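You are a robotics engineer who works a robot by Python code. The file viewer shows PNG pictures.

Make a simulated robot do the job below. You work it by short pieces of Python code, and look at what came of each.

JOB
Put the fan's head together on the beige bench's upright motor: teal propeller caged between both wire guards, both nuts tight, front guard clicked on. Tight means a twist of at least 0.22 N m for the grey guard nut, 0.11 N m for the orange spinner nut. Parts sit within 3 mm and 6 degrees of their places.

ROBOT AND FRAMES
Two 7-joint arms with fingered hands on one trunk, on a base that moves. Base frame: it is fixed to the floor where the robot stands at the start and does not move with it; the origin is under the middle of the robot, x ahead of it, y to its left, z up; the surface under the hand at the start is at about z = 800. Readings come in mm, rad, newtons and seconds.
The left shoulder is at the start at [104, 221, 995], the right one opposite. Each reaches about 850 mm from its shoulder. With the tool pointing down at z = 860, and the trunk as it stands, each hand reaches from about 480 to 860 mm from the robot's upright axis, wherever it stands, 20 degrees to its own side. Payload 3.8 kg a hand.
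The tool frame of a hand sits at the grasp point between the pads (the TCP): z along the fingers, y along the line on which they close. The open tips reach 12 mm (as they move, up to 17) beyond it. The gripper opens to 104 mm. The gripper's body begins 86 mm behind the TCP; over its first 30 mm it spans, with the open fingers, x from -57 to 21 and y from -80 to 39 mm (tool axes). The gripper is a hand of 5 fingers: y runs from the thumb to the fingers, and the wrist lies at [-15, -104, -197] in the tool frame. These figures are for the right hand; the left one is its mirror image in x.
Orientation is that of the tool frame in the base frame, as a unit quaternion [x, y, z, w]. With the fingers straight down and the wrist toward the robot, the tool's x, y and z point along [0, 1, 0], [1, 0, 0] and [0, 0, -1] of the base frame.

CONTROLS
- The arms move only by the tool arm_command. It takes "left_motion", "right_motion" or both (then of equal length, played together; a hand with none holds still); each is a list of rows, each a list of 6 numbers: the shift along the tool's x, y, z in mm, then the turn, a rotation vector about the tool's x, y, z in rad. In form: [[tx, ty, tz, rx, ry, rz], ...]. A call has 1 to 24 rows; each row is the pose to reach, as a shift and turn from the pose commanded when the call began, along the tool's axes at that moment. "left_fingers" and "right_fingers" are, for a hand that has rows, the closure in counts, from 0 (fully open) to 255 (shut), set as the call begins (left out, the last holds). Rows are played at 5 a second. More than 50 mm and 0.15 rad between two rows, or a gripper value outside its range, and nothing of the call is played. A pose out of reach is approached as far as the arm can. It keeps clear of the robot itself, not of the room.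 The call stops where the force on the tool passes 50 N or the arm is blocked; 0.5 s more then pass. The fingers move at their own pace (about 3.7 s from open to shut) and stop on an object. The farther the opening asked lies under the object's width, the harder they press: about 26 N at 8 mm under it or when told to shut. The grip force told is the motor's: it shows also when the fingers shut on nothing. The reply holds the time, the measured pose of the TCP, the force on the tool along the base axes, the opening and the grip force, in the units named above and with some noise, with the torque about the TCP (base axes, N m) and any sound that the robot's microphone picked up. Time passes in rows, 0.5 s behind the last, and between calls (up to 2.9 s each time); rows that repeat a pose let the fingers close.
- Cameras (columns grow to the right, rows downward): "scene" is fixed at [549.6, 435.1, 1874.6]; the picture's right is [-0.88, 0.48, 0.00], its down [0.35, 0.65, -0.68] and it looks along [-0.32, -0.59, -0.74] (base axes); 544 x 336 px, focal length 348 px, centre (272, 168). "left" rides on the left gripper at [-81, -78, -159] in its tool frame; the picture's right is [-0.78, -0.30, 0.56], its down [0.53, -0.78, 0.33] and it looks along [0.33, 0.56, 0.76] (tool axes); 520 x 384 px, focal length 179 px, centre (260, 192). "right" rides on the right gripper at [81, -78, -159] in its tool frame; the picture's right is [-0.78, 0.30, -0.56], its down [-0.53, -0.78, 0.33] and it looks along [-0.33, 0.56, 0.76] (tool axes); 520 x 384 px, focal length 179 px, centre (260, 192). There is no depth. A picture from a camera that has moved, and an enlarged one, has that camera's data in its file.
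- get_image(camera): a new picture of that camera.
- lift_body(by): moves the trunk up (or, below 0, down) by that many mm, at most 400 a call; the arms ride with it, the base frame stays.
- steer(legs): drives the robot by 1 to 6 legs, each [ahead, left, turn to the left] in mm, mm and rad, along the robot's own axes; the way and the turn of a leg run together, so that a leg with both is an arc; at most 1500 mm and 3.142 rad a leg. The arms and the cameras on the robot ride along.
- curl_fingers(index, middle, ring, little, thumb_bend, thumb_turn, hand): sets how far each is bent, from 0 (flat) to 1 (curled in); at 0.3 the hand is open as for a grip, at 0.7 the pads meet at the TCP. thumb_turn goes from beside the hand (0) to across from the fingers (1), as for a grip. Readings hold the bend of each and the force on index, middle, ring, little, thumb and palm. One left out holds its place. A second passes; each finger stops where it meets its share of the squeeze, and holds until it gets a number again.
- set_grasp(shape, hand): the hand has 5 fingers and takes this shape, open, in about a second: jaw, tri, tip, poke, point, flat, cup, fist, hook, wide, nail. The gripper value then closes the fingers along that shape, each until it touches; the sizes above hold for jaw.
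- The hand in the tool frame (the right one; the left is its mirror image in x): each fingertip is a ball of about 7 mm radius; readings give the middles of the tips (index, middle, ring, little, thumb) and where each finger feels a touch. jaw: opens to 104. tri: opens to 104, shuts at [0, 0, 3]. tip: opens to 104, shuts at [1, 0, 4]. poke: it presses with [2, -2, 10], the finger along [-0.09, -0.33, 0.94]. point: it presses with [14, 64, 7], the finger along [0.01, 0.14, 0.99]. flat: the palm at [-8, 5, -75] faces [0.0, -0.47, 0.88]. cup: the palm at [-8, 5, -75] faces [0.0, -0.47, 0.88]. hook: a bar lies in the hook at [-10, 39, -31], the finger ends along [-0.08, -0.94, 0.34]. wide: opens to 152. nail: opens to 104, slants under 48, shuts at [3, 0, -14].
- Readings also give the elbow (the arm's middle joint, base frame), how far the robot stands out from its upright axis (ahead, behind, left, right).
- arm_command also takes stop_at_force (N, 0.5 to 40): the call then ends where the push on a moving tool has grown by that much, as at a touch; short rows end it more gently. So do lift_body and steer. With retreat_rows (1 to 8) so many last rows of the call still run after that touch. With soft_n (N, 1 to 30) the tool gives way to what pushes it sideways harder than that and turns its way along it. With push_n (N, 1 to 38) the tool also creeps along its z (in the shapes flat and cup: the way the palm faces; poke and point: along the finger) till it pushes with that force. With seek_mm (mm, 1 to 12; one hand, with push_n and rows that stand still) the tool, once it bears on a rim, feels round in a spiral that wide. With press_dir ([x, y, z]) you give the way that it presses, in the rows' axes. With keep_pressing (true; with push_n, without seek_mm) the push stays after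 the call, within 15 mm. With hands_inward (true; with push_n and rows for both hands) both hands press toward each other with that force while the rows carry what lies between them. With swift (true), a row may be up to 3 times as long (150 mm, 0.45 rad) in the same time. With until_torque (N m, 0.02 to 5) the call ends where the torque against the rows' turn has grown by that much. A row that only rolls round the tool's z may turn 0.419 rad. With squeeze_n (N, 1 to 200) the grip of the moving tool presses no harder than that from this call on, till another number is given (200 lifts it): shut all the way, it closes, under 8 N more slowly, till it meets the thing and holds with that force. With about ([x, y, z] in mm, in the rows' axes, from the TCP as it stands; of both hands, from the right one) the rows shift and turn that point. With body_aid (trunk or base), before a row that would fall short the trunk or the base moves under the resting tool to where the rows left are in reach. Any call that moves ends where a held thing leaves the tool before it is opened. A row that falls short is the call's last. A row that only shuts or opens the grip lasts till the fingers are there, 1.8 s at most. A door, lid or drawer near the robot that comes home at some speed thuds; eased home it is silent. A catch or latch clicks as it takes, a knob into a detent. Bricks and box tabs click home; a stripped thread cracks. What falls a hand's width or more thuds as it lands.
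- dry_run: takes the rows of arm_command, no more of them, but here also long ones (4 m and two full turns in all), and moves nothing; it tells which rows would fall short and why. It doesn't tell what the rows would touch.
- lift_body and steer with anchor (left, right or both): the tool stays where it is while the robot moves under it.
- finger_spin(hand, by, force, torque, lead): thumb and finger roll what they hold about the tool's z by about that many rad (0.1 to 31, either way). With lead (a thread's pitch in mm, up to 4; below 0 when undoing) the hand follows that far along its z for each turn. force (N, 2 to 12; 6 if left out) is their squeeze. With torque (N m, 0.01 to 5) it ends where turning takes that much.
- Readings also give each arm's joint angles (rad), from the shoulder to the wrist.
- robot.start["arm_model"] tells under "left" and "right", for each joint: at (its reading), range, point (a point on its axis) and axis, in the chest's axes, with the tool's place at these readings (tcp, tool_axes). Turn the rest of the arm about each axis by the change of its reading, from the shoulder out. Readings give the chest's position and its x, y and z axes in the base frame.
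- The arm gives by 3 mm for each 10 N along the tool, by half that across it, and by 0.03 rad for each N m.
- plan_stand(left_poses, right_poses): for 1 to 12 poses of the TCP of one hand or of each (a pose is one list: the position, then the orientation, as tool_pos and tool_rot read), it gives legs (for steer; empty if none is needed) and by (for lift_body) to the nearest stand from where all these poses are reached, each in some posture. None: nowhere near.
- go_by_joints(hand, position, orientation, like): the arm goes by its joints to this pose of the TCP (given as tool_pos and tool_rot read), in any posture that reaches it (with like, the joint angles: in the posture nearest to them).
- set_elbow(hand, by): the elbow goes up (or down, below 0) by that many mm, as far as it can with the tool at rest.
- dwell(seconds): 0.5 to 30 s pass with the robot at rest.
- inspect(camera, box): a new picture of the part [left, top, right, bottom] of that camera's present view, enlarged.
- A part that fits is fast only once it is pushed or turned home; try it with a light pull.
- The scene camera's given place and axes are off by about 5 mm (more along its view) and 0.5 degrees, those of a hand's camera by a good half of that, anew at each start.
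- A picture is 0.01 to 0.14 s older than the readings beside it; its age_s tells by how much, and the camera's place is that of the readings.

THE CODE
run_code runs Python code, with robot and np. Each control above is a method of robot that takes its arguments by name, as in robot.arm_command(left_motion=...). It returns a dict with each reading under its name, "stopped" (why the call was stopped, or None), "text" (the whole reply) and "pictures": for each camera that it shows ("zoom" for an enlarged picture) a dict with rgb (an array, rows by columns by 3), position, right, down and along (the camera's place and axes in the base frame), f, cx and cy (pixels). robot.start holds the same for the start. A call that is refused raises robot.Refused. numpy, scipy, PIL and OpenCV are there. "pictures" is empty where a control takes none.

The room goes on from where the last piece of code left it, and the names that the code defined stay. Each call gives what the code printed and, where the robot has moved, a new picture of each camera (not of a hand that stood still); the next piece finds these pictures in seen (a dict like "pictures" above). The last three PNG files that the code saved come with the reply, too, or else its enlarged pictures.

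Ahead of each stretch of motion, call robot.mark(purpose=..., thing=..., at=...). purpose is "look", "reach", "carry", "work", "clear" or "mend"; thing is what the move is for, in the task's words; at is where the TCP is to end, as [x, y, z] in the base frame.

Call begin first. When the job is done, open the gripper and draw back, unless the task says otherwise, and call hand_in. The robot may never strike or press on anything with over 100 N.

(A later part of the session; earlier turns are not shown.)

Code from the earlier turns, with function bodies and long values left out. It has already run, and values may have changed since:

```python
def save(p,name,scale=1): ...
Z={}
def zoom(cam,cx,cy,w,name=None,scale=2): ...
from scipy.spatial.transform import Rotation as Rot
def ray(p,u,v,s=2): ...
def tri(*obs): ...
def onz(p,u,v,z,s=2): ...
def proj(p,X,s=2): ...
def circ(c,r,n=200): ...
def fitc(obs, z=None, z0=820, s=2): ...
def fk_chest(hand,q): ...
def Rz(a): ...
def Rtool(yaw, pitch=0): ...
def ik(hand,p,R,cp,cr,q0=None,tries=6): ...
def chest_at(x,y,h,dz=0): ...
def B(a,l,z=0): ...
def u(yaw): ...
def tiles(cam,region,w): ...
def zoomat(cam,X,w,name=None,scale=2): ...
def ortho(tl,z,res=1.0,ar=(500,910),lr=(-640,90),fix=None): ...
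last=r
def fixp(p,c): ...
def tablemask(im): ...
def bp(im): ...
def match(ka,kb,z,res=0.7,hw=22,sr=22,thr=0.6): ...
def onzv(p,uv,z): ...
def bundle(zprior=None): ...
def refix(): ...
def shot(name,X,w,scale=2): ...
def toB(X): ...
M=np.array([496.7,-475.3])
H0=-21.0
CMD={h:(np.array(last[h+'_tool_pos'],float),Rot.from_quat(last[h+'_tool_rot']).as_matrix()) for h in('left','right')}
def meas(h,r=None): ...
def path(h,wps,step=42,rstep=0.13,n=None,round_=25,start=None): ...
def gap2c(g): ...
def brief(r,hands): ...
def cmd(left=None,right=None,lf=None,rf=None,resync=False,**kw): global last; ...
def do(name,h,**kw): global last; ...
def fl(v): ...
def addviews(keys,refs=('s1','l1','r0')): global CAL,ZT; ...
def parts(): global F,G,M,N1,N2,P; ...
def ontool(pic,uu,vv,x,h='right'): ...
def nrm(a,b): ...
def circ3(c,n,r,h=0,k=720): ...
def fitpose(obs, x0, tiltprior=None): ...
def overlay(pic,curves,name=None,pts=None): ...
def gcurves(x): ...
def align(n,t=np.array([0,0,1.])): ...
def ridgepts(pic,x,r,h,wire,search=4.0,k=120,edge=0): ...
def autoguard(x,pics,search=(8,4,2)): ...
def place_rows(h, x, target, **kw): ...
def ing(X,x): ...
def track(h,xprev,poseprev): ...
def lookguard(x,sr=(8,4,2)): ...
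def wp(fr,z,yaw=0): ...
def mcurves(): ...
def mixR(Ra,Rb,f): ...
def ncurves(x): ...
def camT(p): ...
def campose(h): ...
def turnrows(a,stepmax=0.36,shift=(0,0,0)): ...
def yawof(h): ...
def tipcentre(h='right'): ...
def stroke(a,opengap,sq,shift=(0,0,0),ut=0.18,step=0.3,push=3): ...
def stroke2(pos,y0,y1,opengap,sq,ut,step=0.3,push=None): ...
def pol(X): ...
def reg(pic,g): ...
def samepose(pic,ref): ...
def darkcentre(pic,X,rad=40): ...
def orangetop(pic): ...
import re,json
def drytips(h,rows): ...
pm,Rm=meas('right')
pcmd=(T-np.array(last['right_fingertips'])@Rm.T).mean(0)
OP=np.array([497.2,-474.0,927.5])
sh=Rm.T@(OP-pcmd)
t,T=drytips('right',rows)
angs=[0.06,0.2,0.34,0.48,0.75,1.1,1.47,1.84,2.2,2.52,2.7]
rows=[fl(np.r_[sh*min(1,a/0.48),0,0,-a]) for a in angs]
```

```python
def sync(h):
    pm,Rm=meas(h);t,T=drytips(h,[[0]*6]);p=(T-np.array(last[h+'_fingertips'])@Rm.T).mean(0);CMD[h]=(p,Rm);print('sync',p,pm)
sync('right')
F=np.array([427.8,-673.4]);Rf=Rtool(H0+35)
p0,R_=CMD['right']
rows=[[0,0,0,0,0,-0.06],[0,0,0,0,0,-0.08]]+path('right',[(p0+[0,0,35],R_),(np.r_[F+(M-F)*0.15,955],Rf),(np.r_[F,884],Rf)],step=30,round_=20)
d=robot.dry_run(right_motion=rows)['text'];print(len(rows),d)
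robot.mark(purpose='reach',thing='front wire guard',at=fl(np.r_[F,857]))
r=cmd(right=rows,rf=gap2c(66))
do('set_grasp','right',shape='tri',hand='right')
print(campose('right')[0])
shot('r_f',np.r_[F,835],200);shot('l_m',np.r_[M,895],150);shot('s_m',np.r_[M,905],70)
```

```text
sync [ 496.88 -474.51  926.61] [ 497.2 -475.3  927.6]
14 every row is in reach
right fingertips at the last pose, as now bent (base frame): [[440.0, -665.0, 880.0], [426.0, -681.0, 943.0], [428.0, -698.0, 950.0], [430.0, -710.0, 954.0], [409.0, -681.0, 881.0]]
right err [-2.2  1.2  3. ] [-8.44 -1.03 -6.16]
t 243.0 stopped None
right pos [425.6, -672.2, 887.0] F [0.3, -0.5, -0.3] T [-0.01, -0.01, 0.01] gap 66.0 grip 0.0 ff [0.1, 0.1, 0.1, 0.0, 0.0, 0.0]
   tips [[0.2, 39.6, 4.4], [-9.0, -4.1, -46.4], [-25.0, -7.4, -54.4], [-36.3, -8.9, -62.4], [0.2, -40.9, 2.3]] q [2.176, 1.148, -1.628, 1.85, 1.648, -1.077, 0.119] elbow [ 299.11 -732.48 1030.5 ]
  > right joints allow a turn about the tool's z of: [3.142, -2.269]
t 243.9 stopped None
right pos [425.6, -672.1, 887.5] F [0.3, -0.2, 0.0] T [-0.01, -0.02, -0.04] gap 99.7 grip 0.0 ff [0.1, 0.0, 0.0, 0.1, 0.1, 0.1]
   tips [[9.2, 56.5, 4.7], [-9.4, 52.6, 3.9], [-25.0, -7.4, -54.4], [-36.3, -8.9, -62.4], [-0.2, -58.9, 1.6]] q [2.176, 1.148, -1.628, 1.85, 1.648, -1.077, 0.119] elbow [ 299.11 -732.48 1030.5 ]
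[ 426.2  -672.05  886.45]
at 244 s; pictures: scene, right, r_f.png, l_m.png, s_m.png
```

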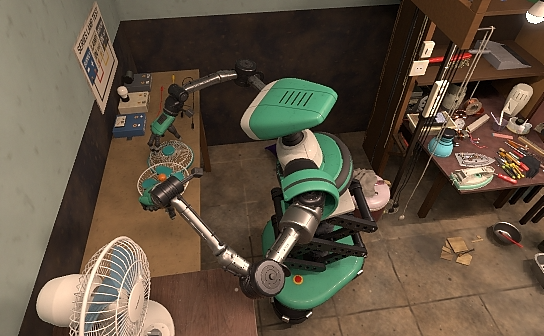

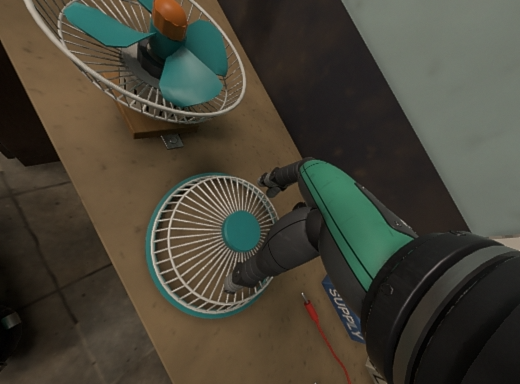

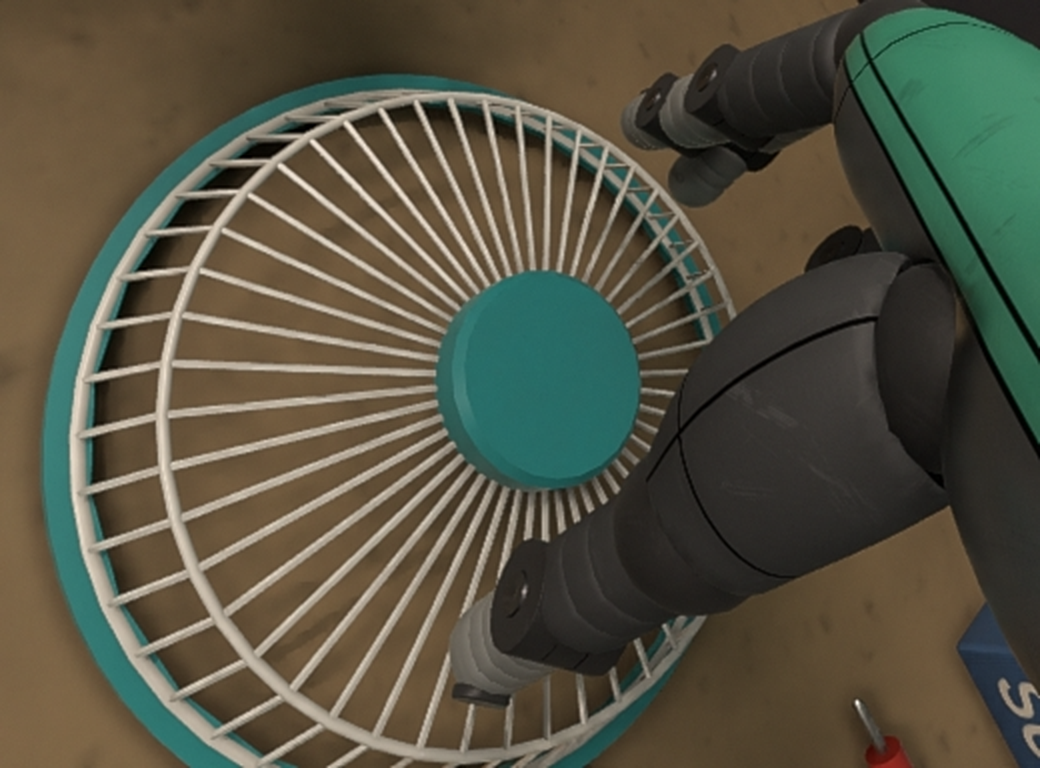

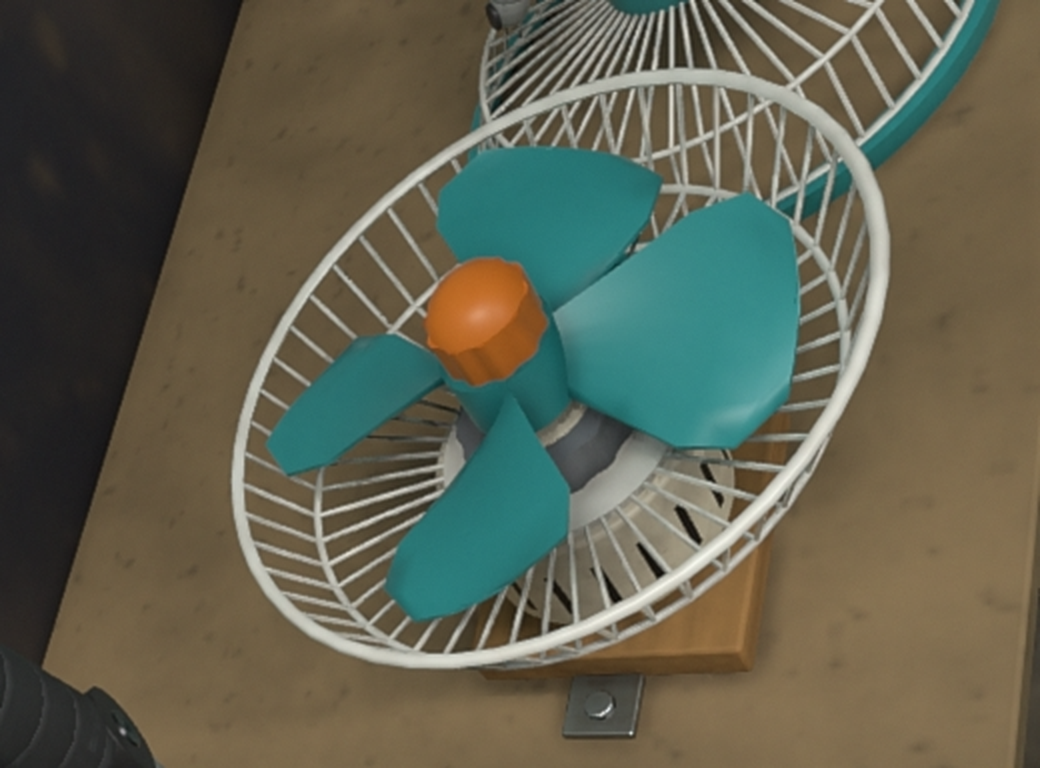

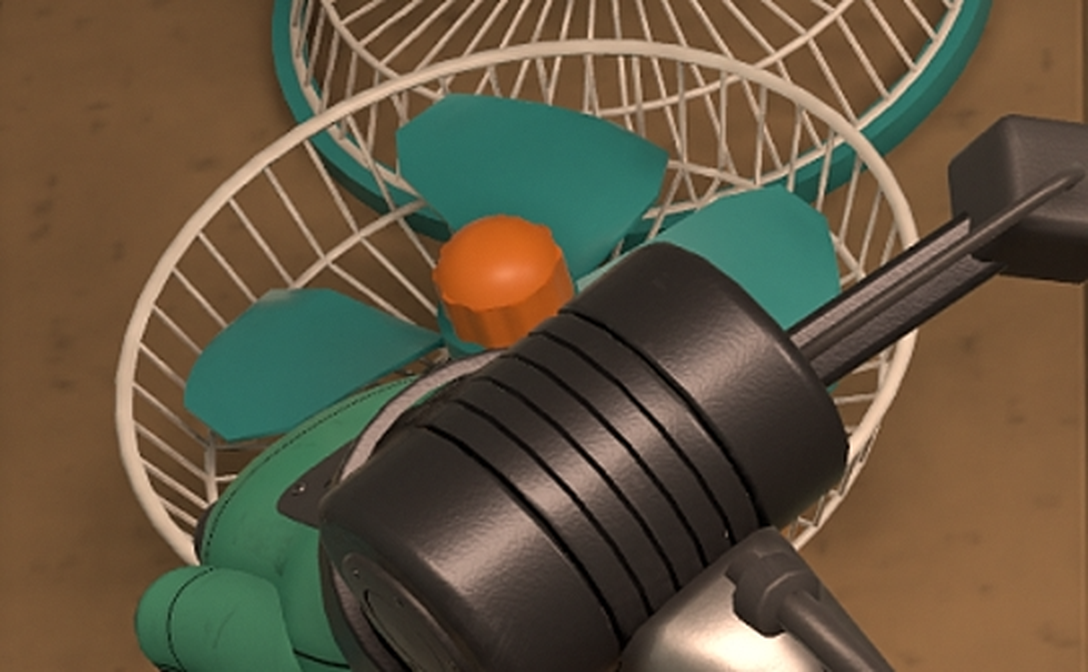

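```python
FMID=(77.8,36.0);FRIM=(89.7,8.3);FCAP=(23.2,57.2)
def autofront(x,pics,search=(4,2.5,1.5),rim=True):
    for s in search:
        obs=[]
        for pic in pics:
            obs.append((pic,*FMID,ridgepts(pic,x,*FMID,2.6,s)))
        obs=[o for o in obs if len(o[3])]
        x,e=fitpose(obs,x)
    print('front',x,'rms',round(e,2),'tilt',round(np.degrees(np.arccos(nrm(*x[3:])[2])),1),[len(o[3]) for o in obs]);return x
def fcurves(x): return [circ3(x[:3],nrm(*x[3:]),*c) for c in(FMID,FRIM,FCAP,(96.5,0))]
xf=autofront(np.r_[F,799.3,0,0],['r_f'])
c=fitc([('r_f',[(465,375),(548,272),(639,380),(557,478),(490,300),(495,448)])],z=856.4)[0];print(c)
pc,Rc=campose('right');pm,Rm=meas('right')
dxy=((c[:2]-pc[:2])+(F-pm[:2]))/2-(Rf@[0,-0.2,0])[:2];print(dxy)
p0,R_=CMD['right'];dz=-(pc[2]+pm[2])/2
rows=[fl(np.r_[R_.T@np.r_[dxy,z+dz],0,0,0]) for z in(884,880,876,872,868,865,862,860,858.5,857,855.5,854)]
r=cmd(right=rows,rf=gap2c(57),stop_at_force=2.5)
print(campose('right')[0])
shot('r_f',np.r_[F,850],120);shot('l_f',np.r_[F,855],60)
```

```text
front [ 426.73 -674.33  799.65    0.      0.  ] rms 0.1 tilt 0.1 [99]
[ 427.76 -674.62   23.18]
[ 2.08 -1.88]
t 246.6 stopped stopped in row 11 (right hand): the force on the tool changed by as much as was asked; the commanded pose now lies on the row's line, as far along as the tool got
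right pos [428.1, -674.2, 858.0] F [0.5, 0.0, 1.4] T [-0.03, -0.06, -0.03] gap 56.4 grip 0.1 ff [0.0, 1.3, 0.0, 0.0, 0.0, 0.0]
   tips [[9.3, 34.6, 4.4], [-8.5, 34.6, 3.7], [-25.0, -7.4, -54.4], [-36.3, -8.9, -62.4], [0.8, -35.8, 2.7]] q [2.119, 1.155, -1.642, 1.855, 1.607, -1.018, 0.115] elbow [ 302.96 -731.63 1023.5 ]
  > right_touch: [-, [-5.6, 35.0, 11.7], -, -, -]
  > right joints allow a turn about the tool's z of: [3.142, -2.618]
  > stopped in row 11 (right hand): the force on the tool changed by as much as was asked; the commanded pose now lies on the row's line, as far along as the tool got
[ 429.24 -674.46  857.42]
at 247 s; pictures: scene, right, r_f.png, l_f.png
```

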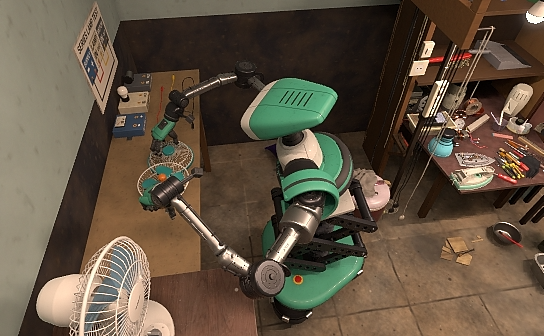

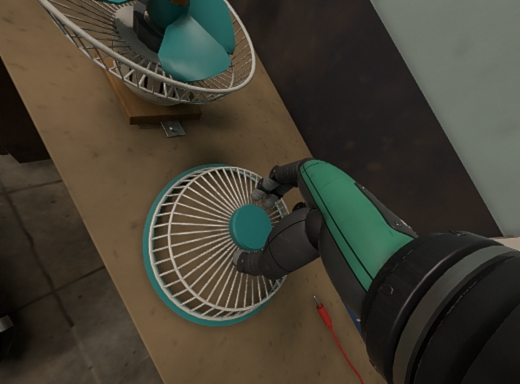

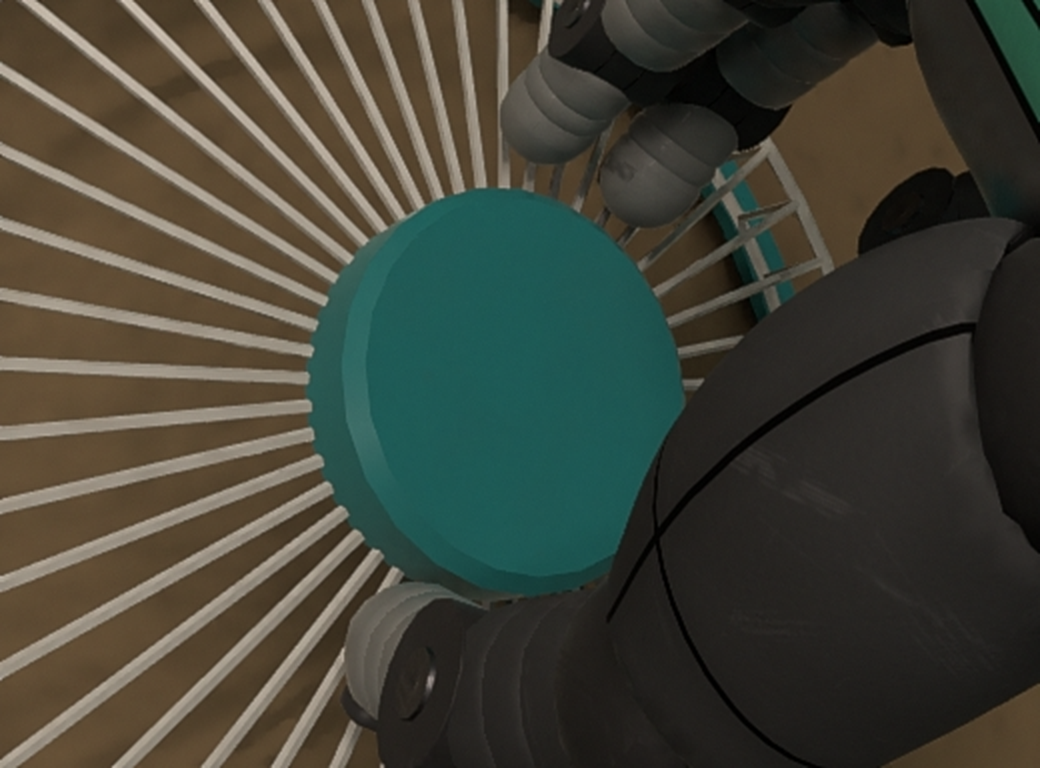

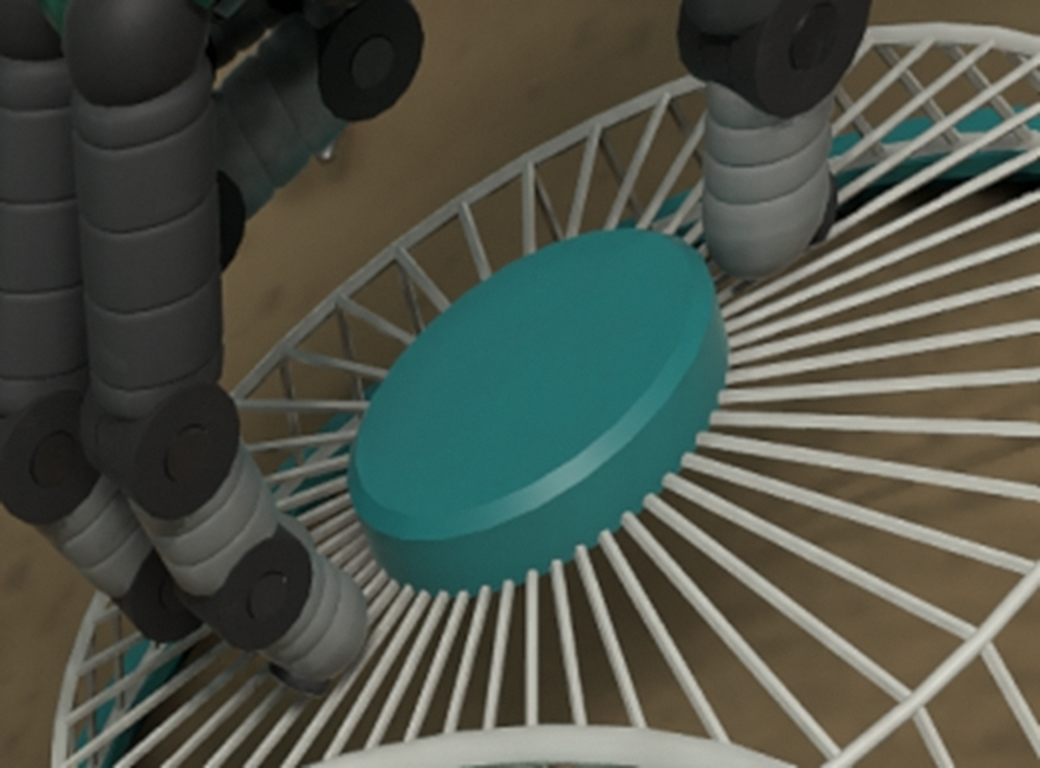

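```python
sync('right')
r=cmd(right=[[0]*6],rf=255,squeeze_n=16)
ff=r['right_finger forces']
if r['right_gripper_force']>10 and r['right_finger_gap']>35:
    p0,R_=CMD['right']
    robot.mark(purpose='carry',thing='front wire guard',at=fl(np.r_[M,962]))
    r=cmd(right=path('right',[(p0+[0,0,20],R_)],n=3))
pm,Rm=meas('right')
shot('r_f',pm-[0,0,22],220);shot('l_f',pm,60)
xf=autofront(np.r_[pm[:2],pm[2]-58.3,0,0],['r_f']);print(Rm.T@(xf[:3]-campose('right')[0]))
```

```text
sync [ 428.33 -675.12  856.92] [ 428.1 -674.2  858. ]
right err [0.67 1.22 2.08] [ 5.62  0.66 -2.8 ]
t 249.2 stopped None
right pos [429.0, -673.9, 859.0] F [0.2, -0.5, 3.5] T [-0.01, -0.1, -0.02] gap 39.4 grip 15.6 ff [8.0, 10.7, 0.0, 0.0, 15.5, 0.0]
   tips [[9.2, 22.2, 3.5], [-7.4, 23.3, 4.2], [-25.7, -7.0, -61.2], [-35.8, -8.2, -67.2], [0.6, -35.3, 2.5]] q [2.119, 1.157, -1.641, 1.854, 1.614, -1.019, 0.113] elbow [ 302.96 -731.63 1023.5 ]
  > left_mean force: [0.02, -0.07, 0.07]
  > right_mean force: [1.25, 0.11, 3.27]
  > right_touch: [[6.9, 17.7, 4.2], [-6.6, 20.2, 6.6], -, -, [-0.5, -29.5, 2.1]]
  > right joints allow a turn about the tool's z of: [3.142, -2.618]
right err [-0.43  0.52 -0.12] [ 2.14  5.95 -0.01]
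t 250.2 stopped None
right pos [427.9, -674.6, 876.8] F [-0.2, 0.5, -2.2] T [0.01, -0.02, -0.02] gap 38.7 grip 16.1 ff [7.7, 9.9, 0.0, 0.0, 15.5, 0.0]
   tips [[9.2, 22.2, 3.5], [-7.4, 23.3, 4.2], [-24.8, -5.7, -64.9], [-37.7, -6.1, -70.1], [0.6, -35.3, 2.5]] q [2.142, 1.152, -1.614, 1.845, 1.637, -1.065, 0.112] elbow [ 299.29 -734.88 1025.1 ]
  > right_touch: [[6.7, 18.3, 4.7], [-6.4, 19.1, 5.0], -, -, [-0.6, -29.6, 3.3]]
  > right joints allow a turn about the tool's z of: [3.142, -2.443]
front [ 420.67 -673.84  815.99    0.01   -0.  ] rms 0.11 tilt 0.5 [75]
[ 1.57 -6.01 60.01]
at 250 s; pictures: scene, right, r_f.png, l_f.png
```

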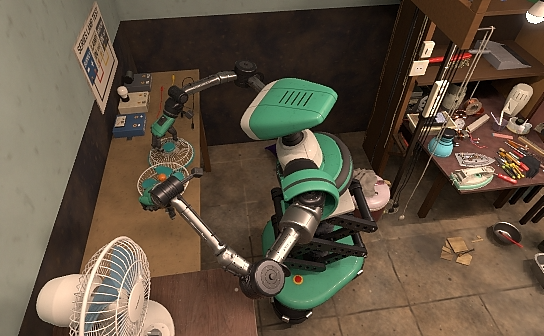

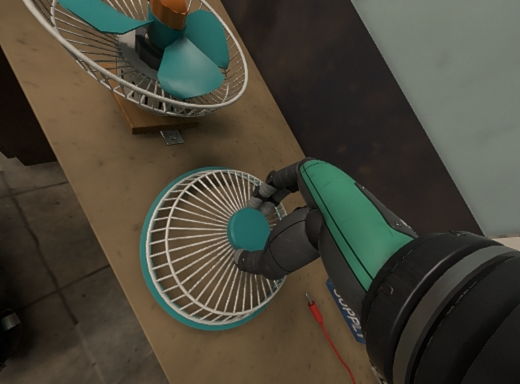

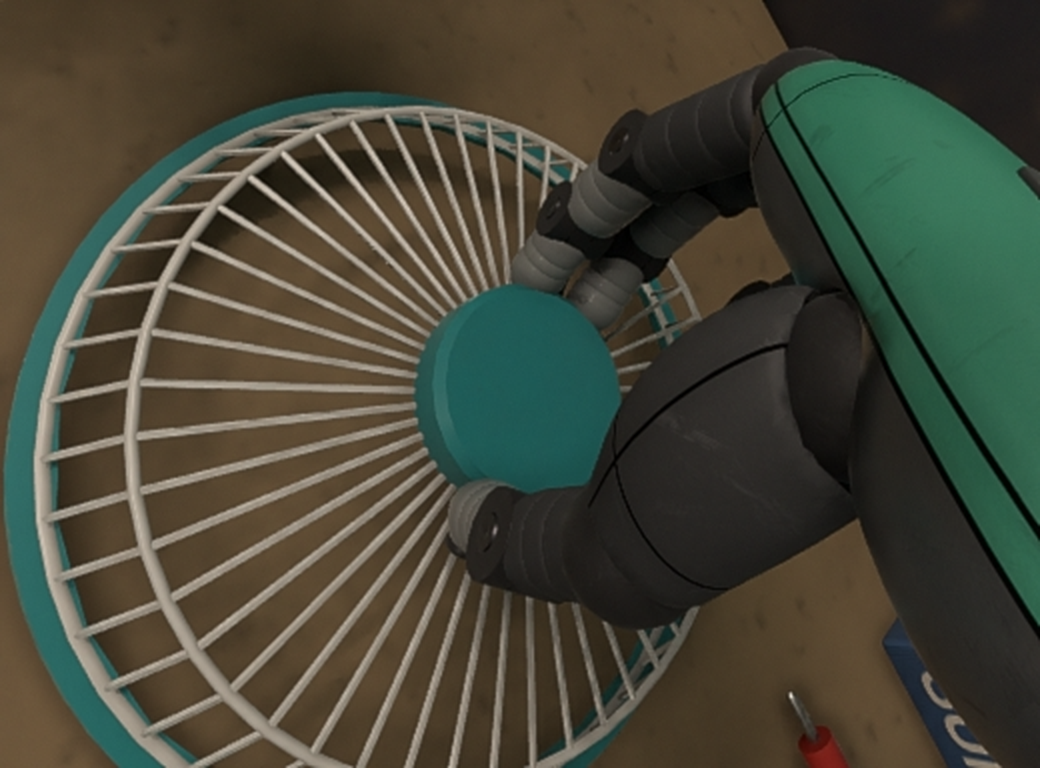

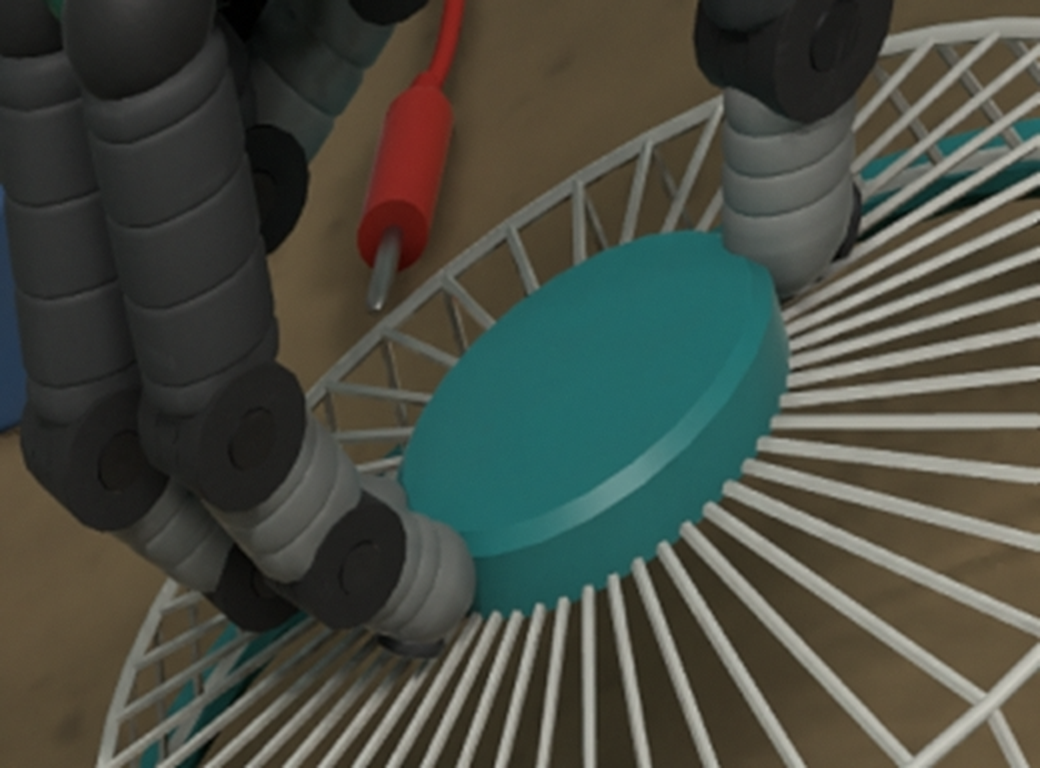

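```python
def frontintool():
    pc,Rc=campose('right');shot('r_f',pc-[0,0,22],220)
    x=autofront(np.r_[pc+Rc@[1.5,-6,60],0,0],['r_f']);t=Rc.T@(x[:3]+57*nrm(*x[3:])-pc);print('cap in tool',t);return x,t
x0,t0=frontintool()
p0,R_=CMD['right']
r=cmd(right=path('right',[(p0+[0,0,35],R_)],n=3))
x1,t1=frontintool()
if np.linalg.norm(t1-t0)<0.7 and not r['stopped']:
    p0,R_=CMD['right'];GC=np.array([496.2,-473.4]);off=(R_@[1.0,-5.7,0])[:2]
    rows=path('right',[(np.r_[p0[:2],1010],R_),(np.r_[GC-off,1010],R_),(np.r_[GC-off,980],R_)],step=26,round_=18)
    d=robot.dry_run(right_motion=rows)['text'];print(len(rows),d)
    if d.startswith('every'):
        r=cmd(right=rows)
        x1,t1=frontintool()
        shot('r_f',np.r_[M,925],240);shot('l_f',np.r_[M,925],170);shot('s_f',np.r_[M,925],80)
```

```text
front [ 420.59 -673.8   816.      0.01   -0.01] rms 0.11 tilt 0.6 [76]
cap in tool [ 1.04 -5.84  2.99]
right err [-1.23  1.32 -0.52] [ 4.95  6.29 -0.01]
t 251.2 stopped None
right pos [427.1, -673.8, 911.4] F [-0.4, -0.6, -1.4] T [-0.01, -0.01, 0.01] gap 38.7 grip 16.3 ff [7.7, 9.8, 0.0, 0.1, 15.4, 0.0]
   tips [[9.2, 22.2, 3.5], [-7.4, 23.3, 4.2], [-24.8, -5.7, -64.9], [-37.7, -6.1, -70.1], [0.6, -35.3, 2.5]] q [2.18, 1.127, -1.564, 1.808, 1.681, -1.145, 0.105] elbow [ 304.68 -729.99 1034.1 ]
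  > right_touch: [[6.6, 17.9, 3.9], [-5.8, 19.5, 5.0], -, -, [-0.2, -29.6, 2.6]]
  > right joints allow a turn about the tool's z of: [2.967, -1.745]
front [ 421.64 -674.44  852.12    0.01   -0.01] rms 0.13 tilt 0.7 [77]
cap in tool [ 1.06 -5.84  2.92]
15 every row is in reach
right fingertips at the last pose, as now bent (base frame): [[522.0, -459.0, 976.0], [527.0, -476.0, 976.0], [503.0, -498.0, 1045.0], [505.0, -510.0, 1050.0], [468.0, -481.0, 977.0]]
right err [0.23 0.23 1.5 ] [ 2.14  5.95 -0.01]
t 254.6 stopped None
right pos [502.2, -472.8, 981.5] F [-0.9, -0.6, -0.9] T [-0.03, -0.03, -0.02] gap 37.8 grip 15.4 ff [8.0, 8.5, 0.0, 0.0, 15.9, 0.0]
   tips [[9.2, 22.2, 3.5], [-8.7, 23.1, 4.2], [-25.4, -4.6, -66.2], [-37.7, -6.1, -70.1], [0.0, -34.7, 2.7]] q [2.328, 0.55, -1.564, 1.625, 1.625, -1.211, 0.538] elbow [ 399.46 -605.56 1101.1 ]
  > right_touch: [[7.9, 18.1, 3.7], [-7.6, 19.1, 4.8], -, -, [0.0, -29.2, 3.2]]
  > right joints allow a turn about the tool's z of: [2.094, -1.745]
front [ 495.04 -471.9   921.33    0.02   -0.02] rms 0.15 tilt 1.7 [78]
cap in tool [ 1.27 -5.25  3.12]
at 255 s; pictures: scene, right, r_f.png, l_f.png, s_f.png
```

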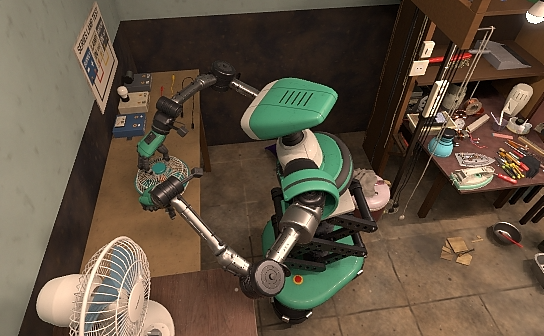

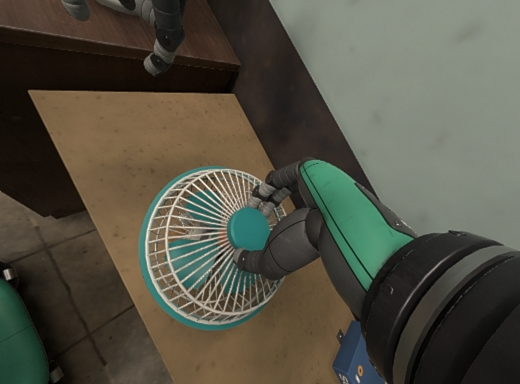

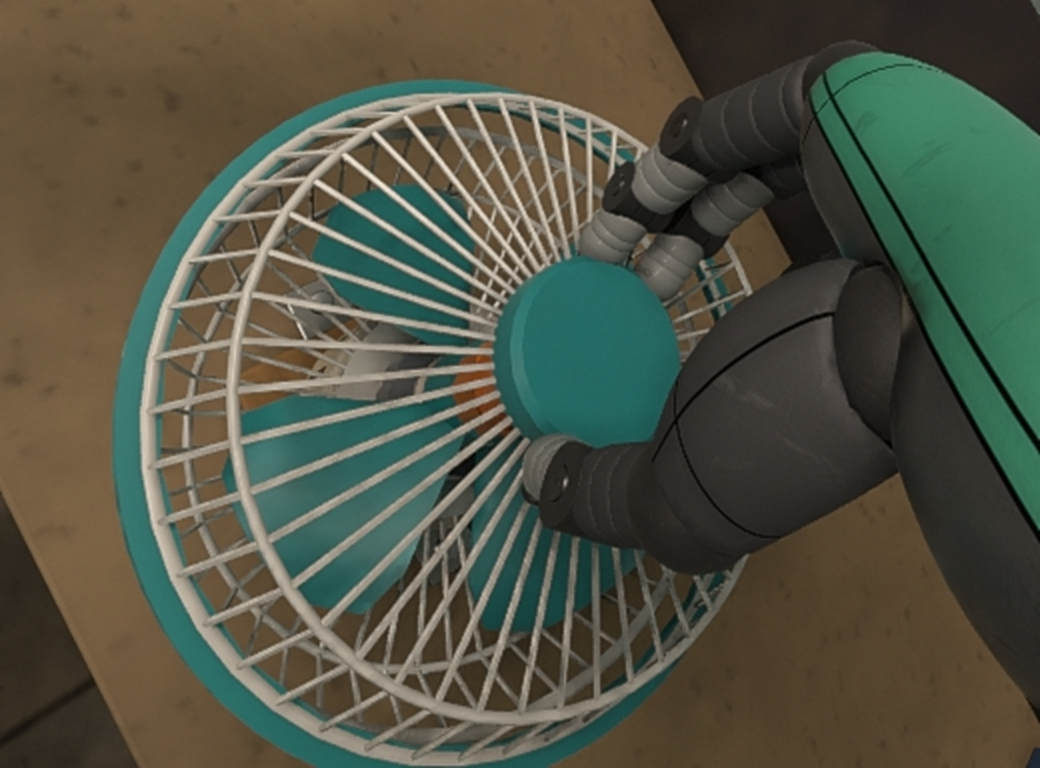

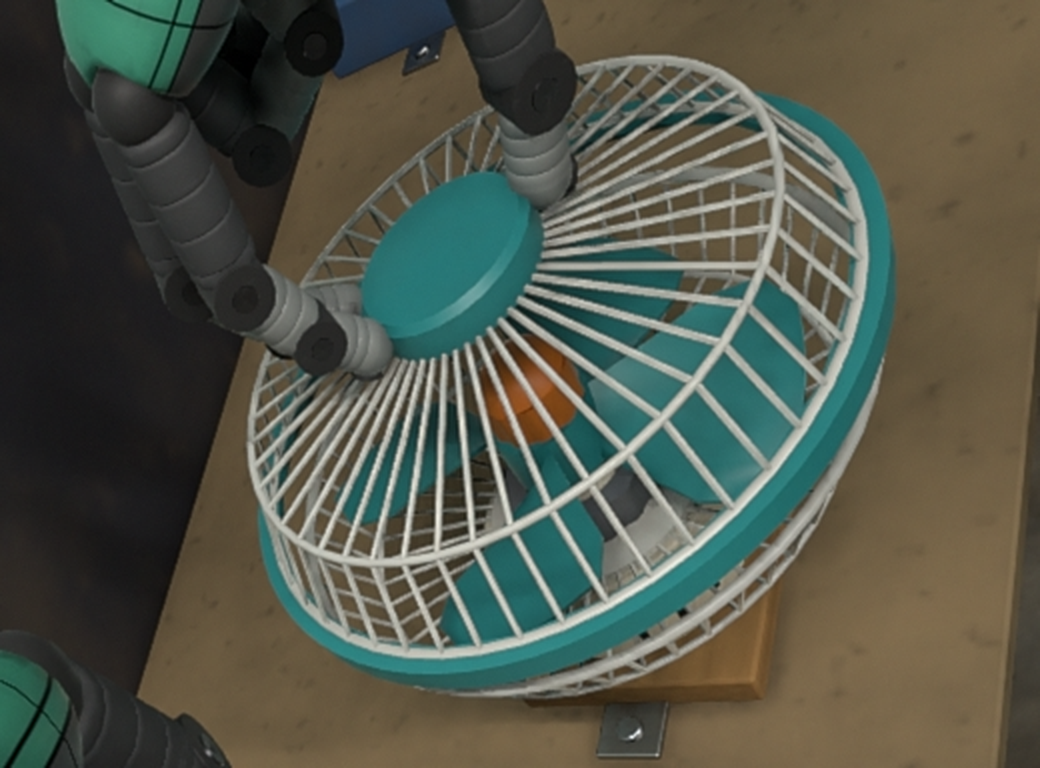

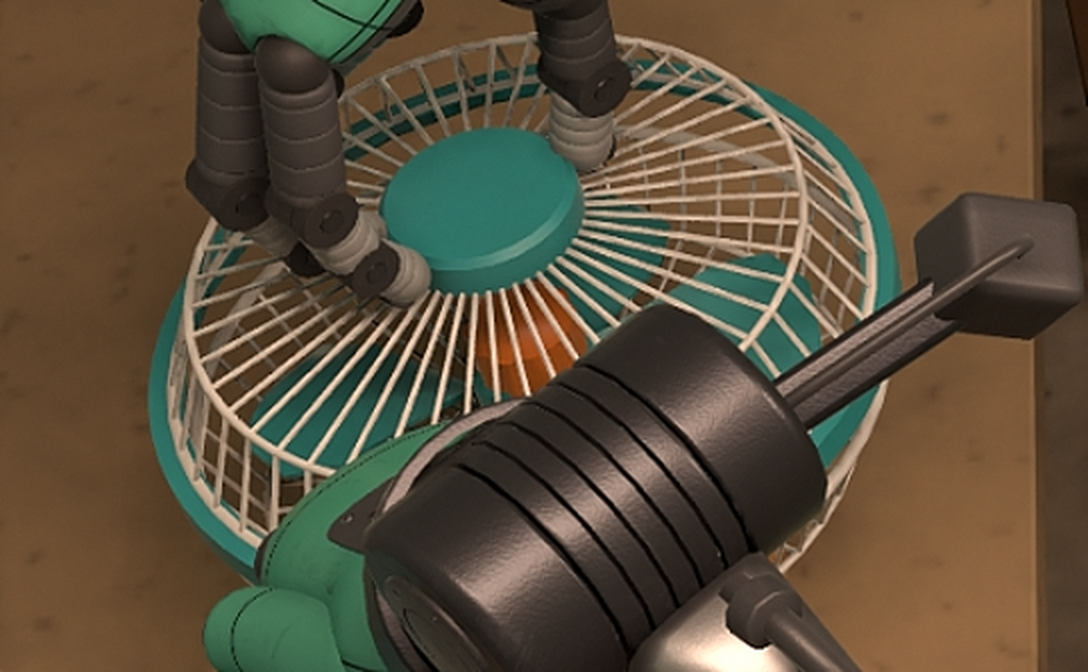

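```python
gR=autoguard(np.r_[GC,872.5,0,0],['s_m'],(4,2));gL=autoguard(np.r_[GC+[2,0],872.5,0,0],['l_m'],(6,3,2))
o=Z['s_m']['position'];rimc=gR[:3]+33.4*nrm(*gR[3:]);RIMC=o+(rimc-o)*(905.9-o[2])/(rimc[2]-o[2]);print('rear rim',RIMC)
shiftL=RIMC-(gL[:3]+33.4*nrm(*gL[3:]));print(shiftL)
def regL(pic):
    q=samepose(pic,'l_m');q['position']=q['position']+shiftL;Z[pic+'R']=q
regL('l_f');regL('l_m')
print('bolt check',onz('l_mR',598,706,803),onz('l_fR',629,728,803))
for pics in(['l_fR'],['s_f'],['l_fR','s_f']):
    xf=autofront(x1,pics)
print(xf[:3]-RIMC)
overlay('l_fR',fcurves(xf),'a')
```

```text
guard [ 496.2  -470.43  874.2     0.      0.  ] rms 0.24 tilt 0.2 off [-0.86  3.33] [80, 3]
guard [ 498.39 -472.15  872.36   -0.     -0.  ] rms 0.2 tilt 0.1 off [1.33 1.61] [120, 12]
rear rim [ 496.14 -471.93  905.9 ]
[-2.17  0.24  0.14]
bolt check [ 517.82 -420.04  803.  ] [ 517.29 -420.88  803.  ]
front [ 495.75 -471.18  921.12    0.02   -0.02] rms 0.1 tilt 1.6 [100]
front [ 495.52 -471.58  920.47    0.02   -0.02] rms 0.08 tilt 1.6 [70]
front [ 495.66 -470.9   921.26    0.02   -0.02] rms 0.13 tilt 1.7 [100, 70]
[-0.49  1.02 15.36]
at 255 s; pictures: a.png
```

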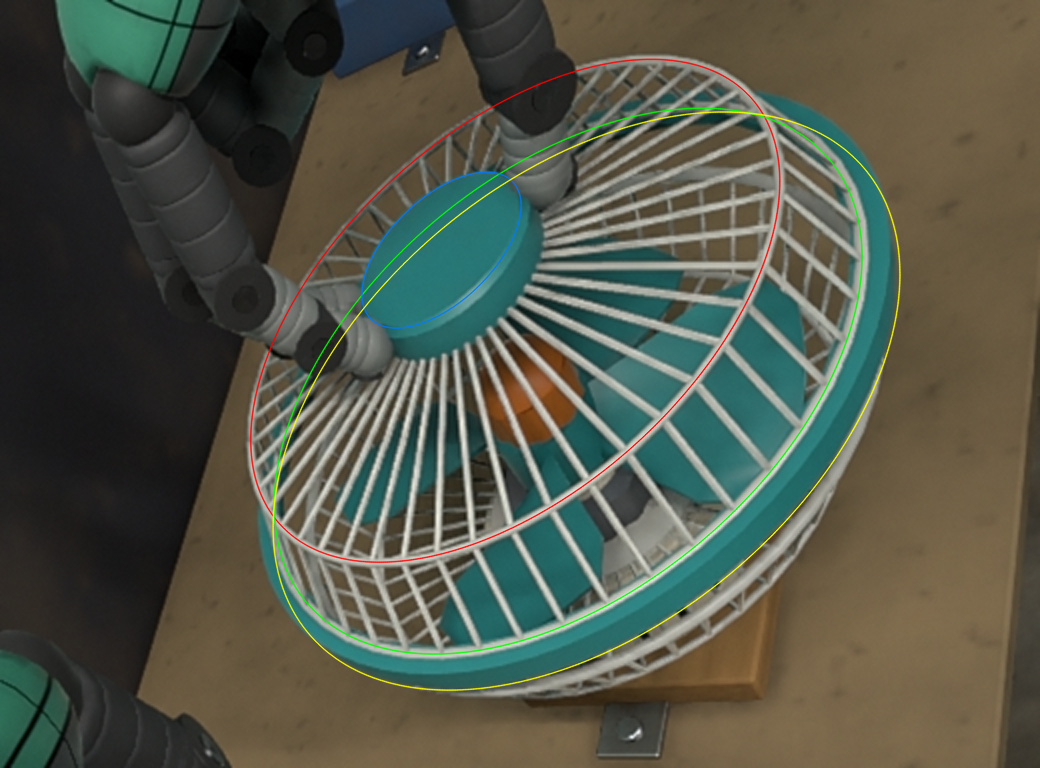

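```python
p0,R_=CMD['right']
p1,R1=place_rows('right',xf,np.r_[RIMC[:2]+[0,0.1],913])
rv=Rot.from_matrix(R_.T@R1).as_rotvec()
rows=[fl(np.r_[R_.T@(p1-p0)*.5,rv*.5])]+[fl(np.r_[R_.T@(p1-p0-[0,0,z]),rv]) for z in(0,3,5,7,9,11,13,15,17)]
r=cmd(right=rows,stop_at_force=5)
def lookfront(x):
    shot('r_f',np.r_[M,925],240);shot('l_f',np.r_[M,915],170);shot('s_f',np.r_[M,915],80);regL('l_f')
    x=autofront(x,['l_fR','s_f']);autofront(x,['l_fR'],(2,));print('rel rim',x[:3]-RIMC);return x
xf=lookfront(np.r_[RIMC[:2],meas('right')[0][2]-60,0,0])
```

```text
t 257.1 stopped stopped in row 10 (right hand): the force on the tool changed by as much as was asked; the commanded pose now lies on the row's line, as far along as the tool got
right pos [501.5, -473.8, 960.6] F [-1.6, -0.4, -1.2] T [-0.01, -0.01, 0.0] gap 37.8 grip 16.1 ff [7.4, 7.9, 0.1, 0.0, 16.6, 0.0]
   tips [[9.2, 22.2, 3.5], [-8.7, 23.1, 4.2], [-25.4, -4.6, -66.2], [-37.7, -6.1, -70.1], [0.9, -34.7, 3.4]] q [2.306, 0.569, -1.581, 1.684, 1.557, -1.178, 0.574] elbow [ 397.23 -611.69 1095.7 ]
  > right_touch: [[8.2, 18.2, 4.0], [-6.6, 19.0, 4.9], -, -, [-0.1, -29.8, 3.2]]
  > right joints allow a turn about the tool's z of: [2.269, -1.745]
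  > heard: snap
  > stopped in row 10 (right hand): the force on the tool changed by as much as was asked; the commanded pose now lies on the row's line, as far along as the tool got
front [ 496.39 -472.51  901.39   -0.     -0.  ] rms 0.14 tilt 0.1 [95, 61]
front [ 496.52 -472.72  901.23   -0.      0.  ] rms 0.09 tilt 0.1 [95]
rel rim [ 0.25 -0.58 -4.51]
at 257 s; pictures: scene, right, r_f.png, l_f.png, s_f.png
```

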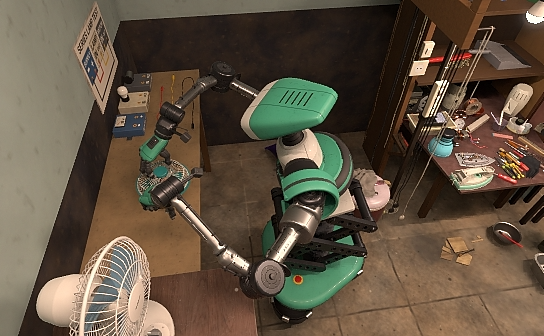

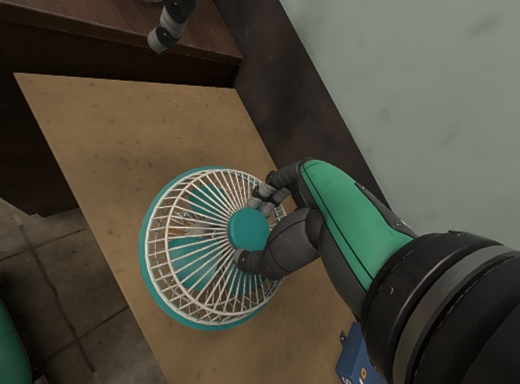

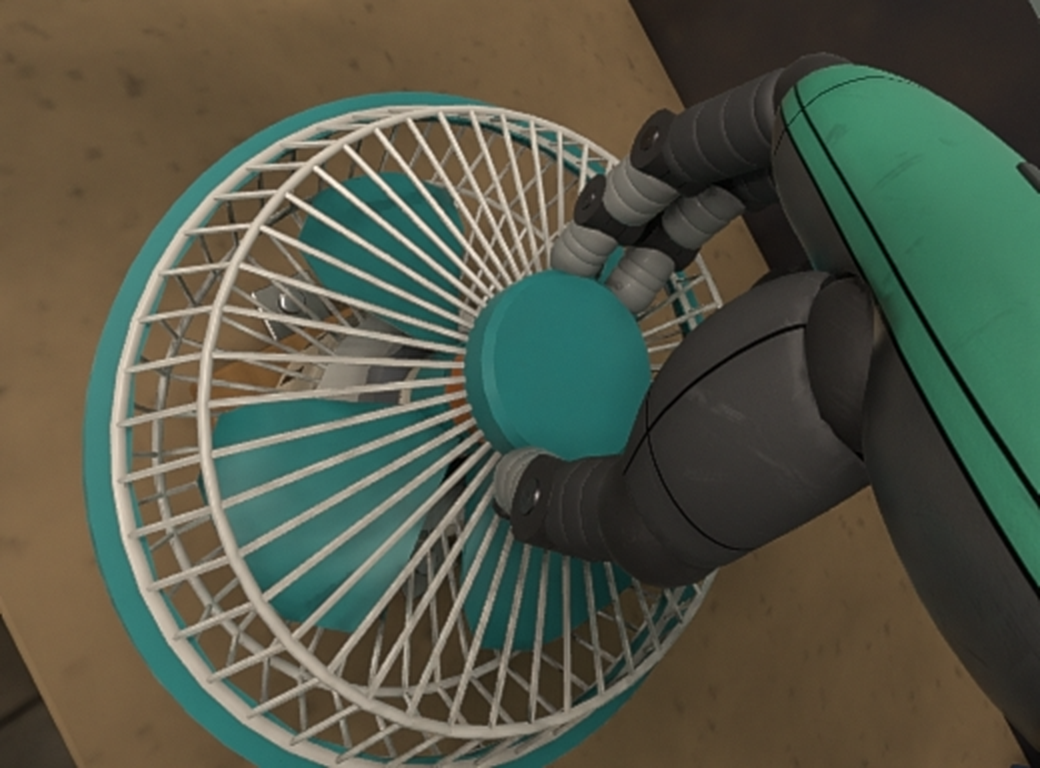

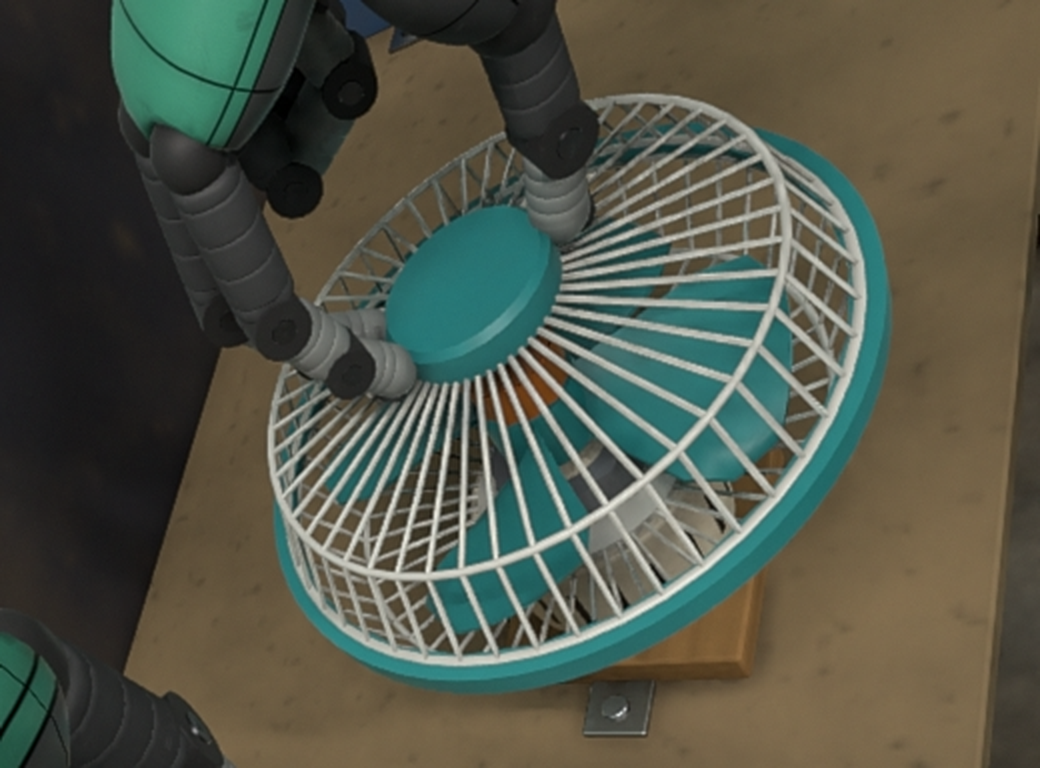

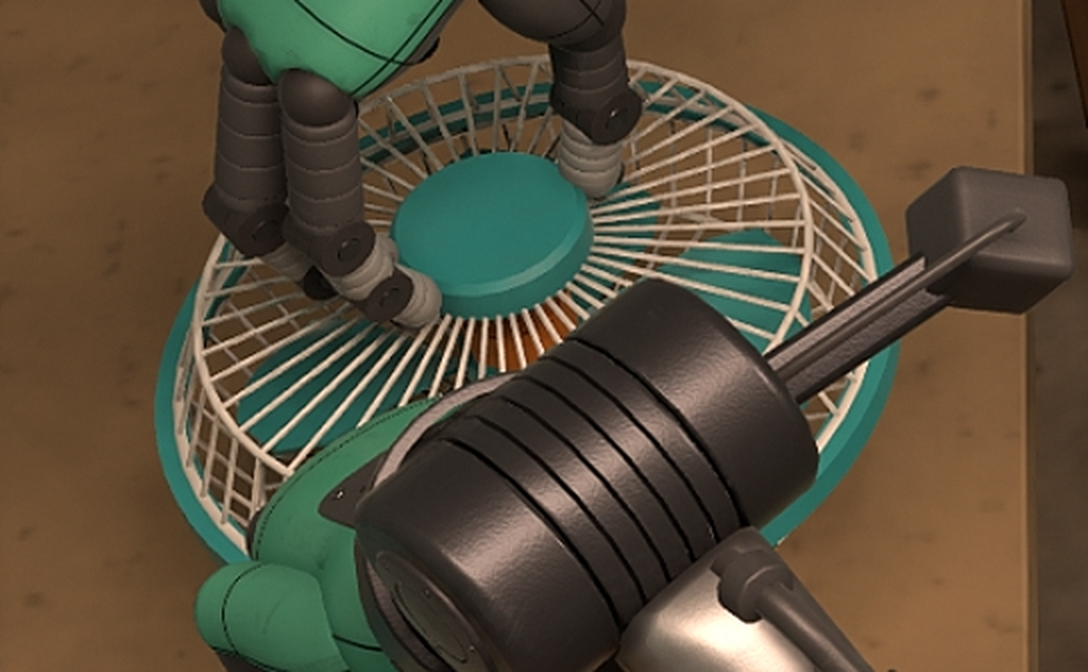

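```python
robot.mark(purpose='work',thing='front wire guard',at=fl(meas('right')[0]))
r=cmd(right=[[0,0,z,0,0,0] for z in(1.2,2.4,3.6,4.8,6,7)],stop_at_force=12)
xf=lookfront(xf)
f0=r['right_ft_force'][2]
r=cmd(right=[[0,0,-0.7*(i+1),0,0,0] for i in range(10)],stop_at_force=float(max(3,f0+4)))
xf=lookfront(xf)
```

```text
right err [0.05 0.27 6.5 ] [ 1.   -8.46 -1.12]
t 258.7 stopped None
right pos [501.7, -473.7, 960.1] F [0.0, -2.0, 8.8] T [-0.01, -0.01, -0.06] gap 37.7 grip 16.4 ff [8.1, 12.7, 0.1, 0.0, 17.5, 0.0]
   tips [[9.2, 22.2, 3.5], [-8.7, 23.1, 4.2], [-25.4, -4.6, -66.2], [-37.7, -6.1, -70.1], [0.9, -34.7, 3.4]] q [2.3, 0.574, -1.581, 1.689, 1.545, -1.171, 0.579] elbow [ 399.69 -610.84 1095.  ]
  > right_touch: [[8.1, 16.4, 3.9], [-6.4, 20.0, 8.2], -, -, [0.8, -30.1, 2.9]]
  > right joints allow a turn about the tool's z of: [2.269, -1.92]
front [ 496.59 -472.11  901.65   -0.     -0.  ] rms 0.29 tilt 0.2 [98, 61]
front [ 497.01 -472.96  901.     -0.      0.  ] rms 0.1 tilt 0.1 [98]
rel rim [ 0.45 -0.18 -4.25]
right err [-0.2  0.   0.1] [ 1.57 -1.27 -1.21]
t 260.9 stopped None
right pos [501.3, -473.8, 960.7] F [2.2, -1.5, -0.2] T [0.01, -0.09, 0.0] gap 37.0 grip 16.0 ff [8.6, 9.9, 0.1, 0.0, 15.2, 0.0]
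   tips [[9.2, 22.2, 3.5], [-8.5, 23.4, 5.0], [-25.4, -4.6, -66.2], [-37.7, -6.1, -70.1], [0.9, -34.7, 3.4]] q [2.3, 0.574, -1.576, 1.688, 1.552, -1.178, 0.579] elbow [ 399.69 -610.84 1095.  ]
  > right_touch: [[8.4, 18.2, 3.6], [-7.2, 18.6, 6.5], -, -, [-0.8, -29.9, 3.2]]
  > right joints allow a turn about the tool's z of: [2.269, -1.745]
front [ 496.33 -472.84  900.96   -0.      0.  ] rms 0.13 tilt 0.1 [95, 62]
front [ 496.38 -472.79  900.94   -0.      0.  ] rms 0.09 tilt 0.1 [95]
rel rim [ 0.18 -0.91 -4.94]
at 261 s; pictures: scene, r_f.png, l_f.png, s_f.png
```

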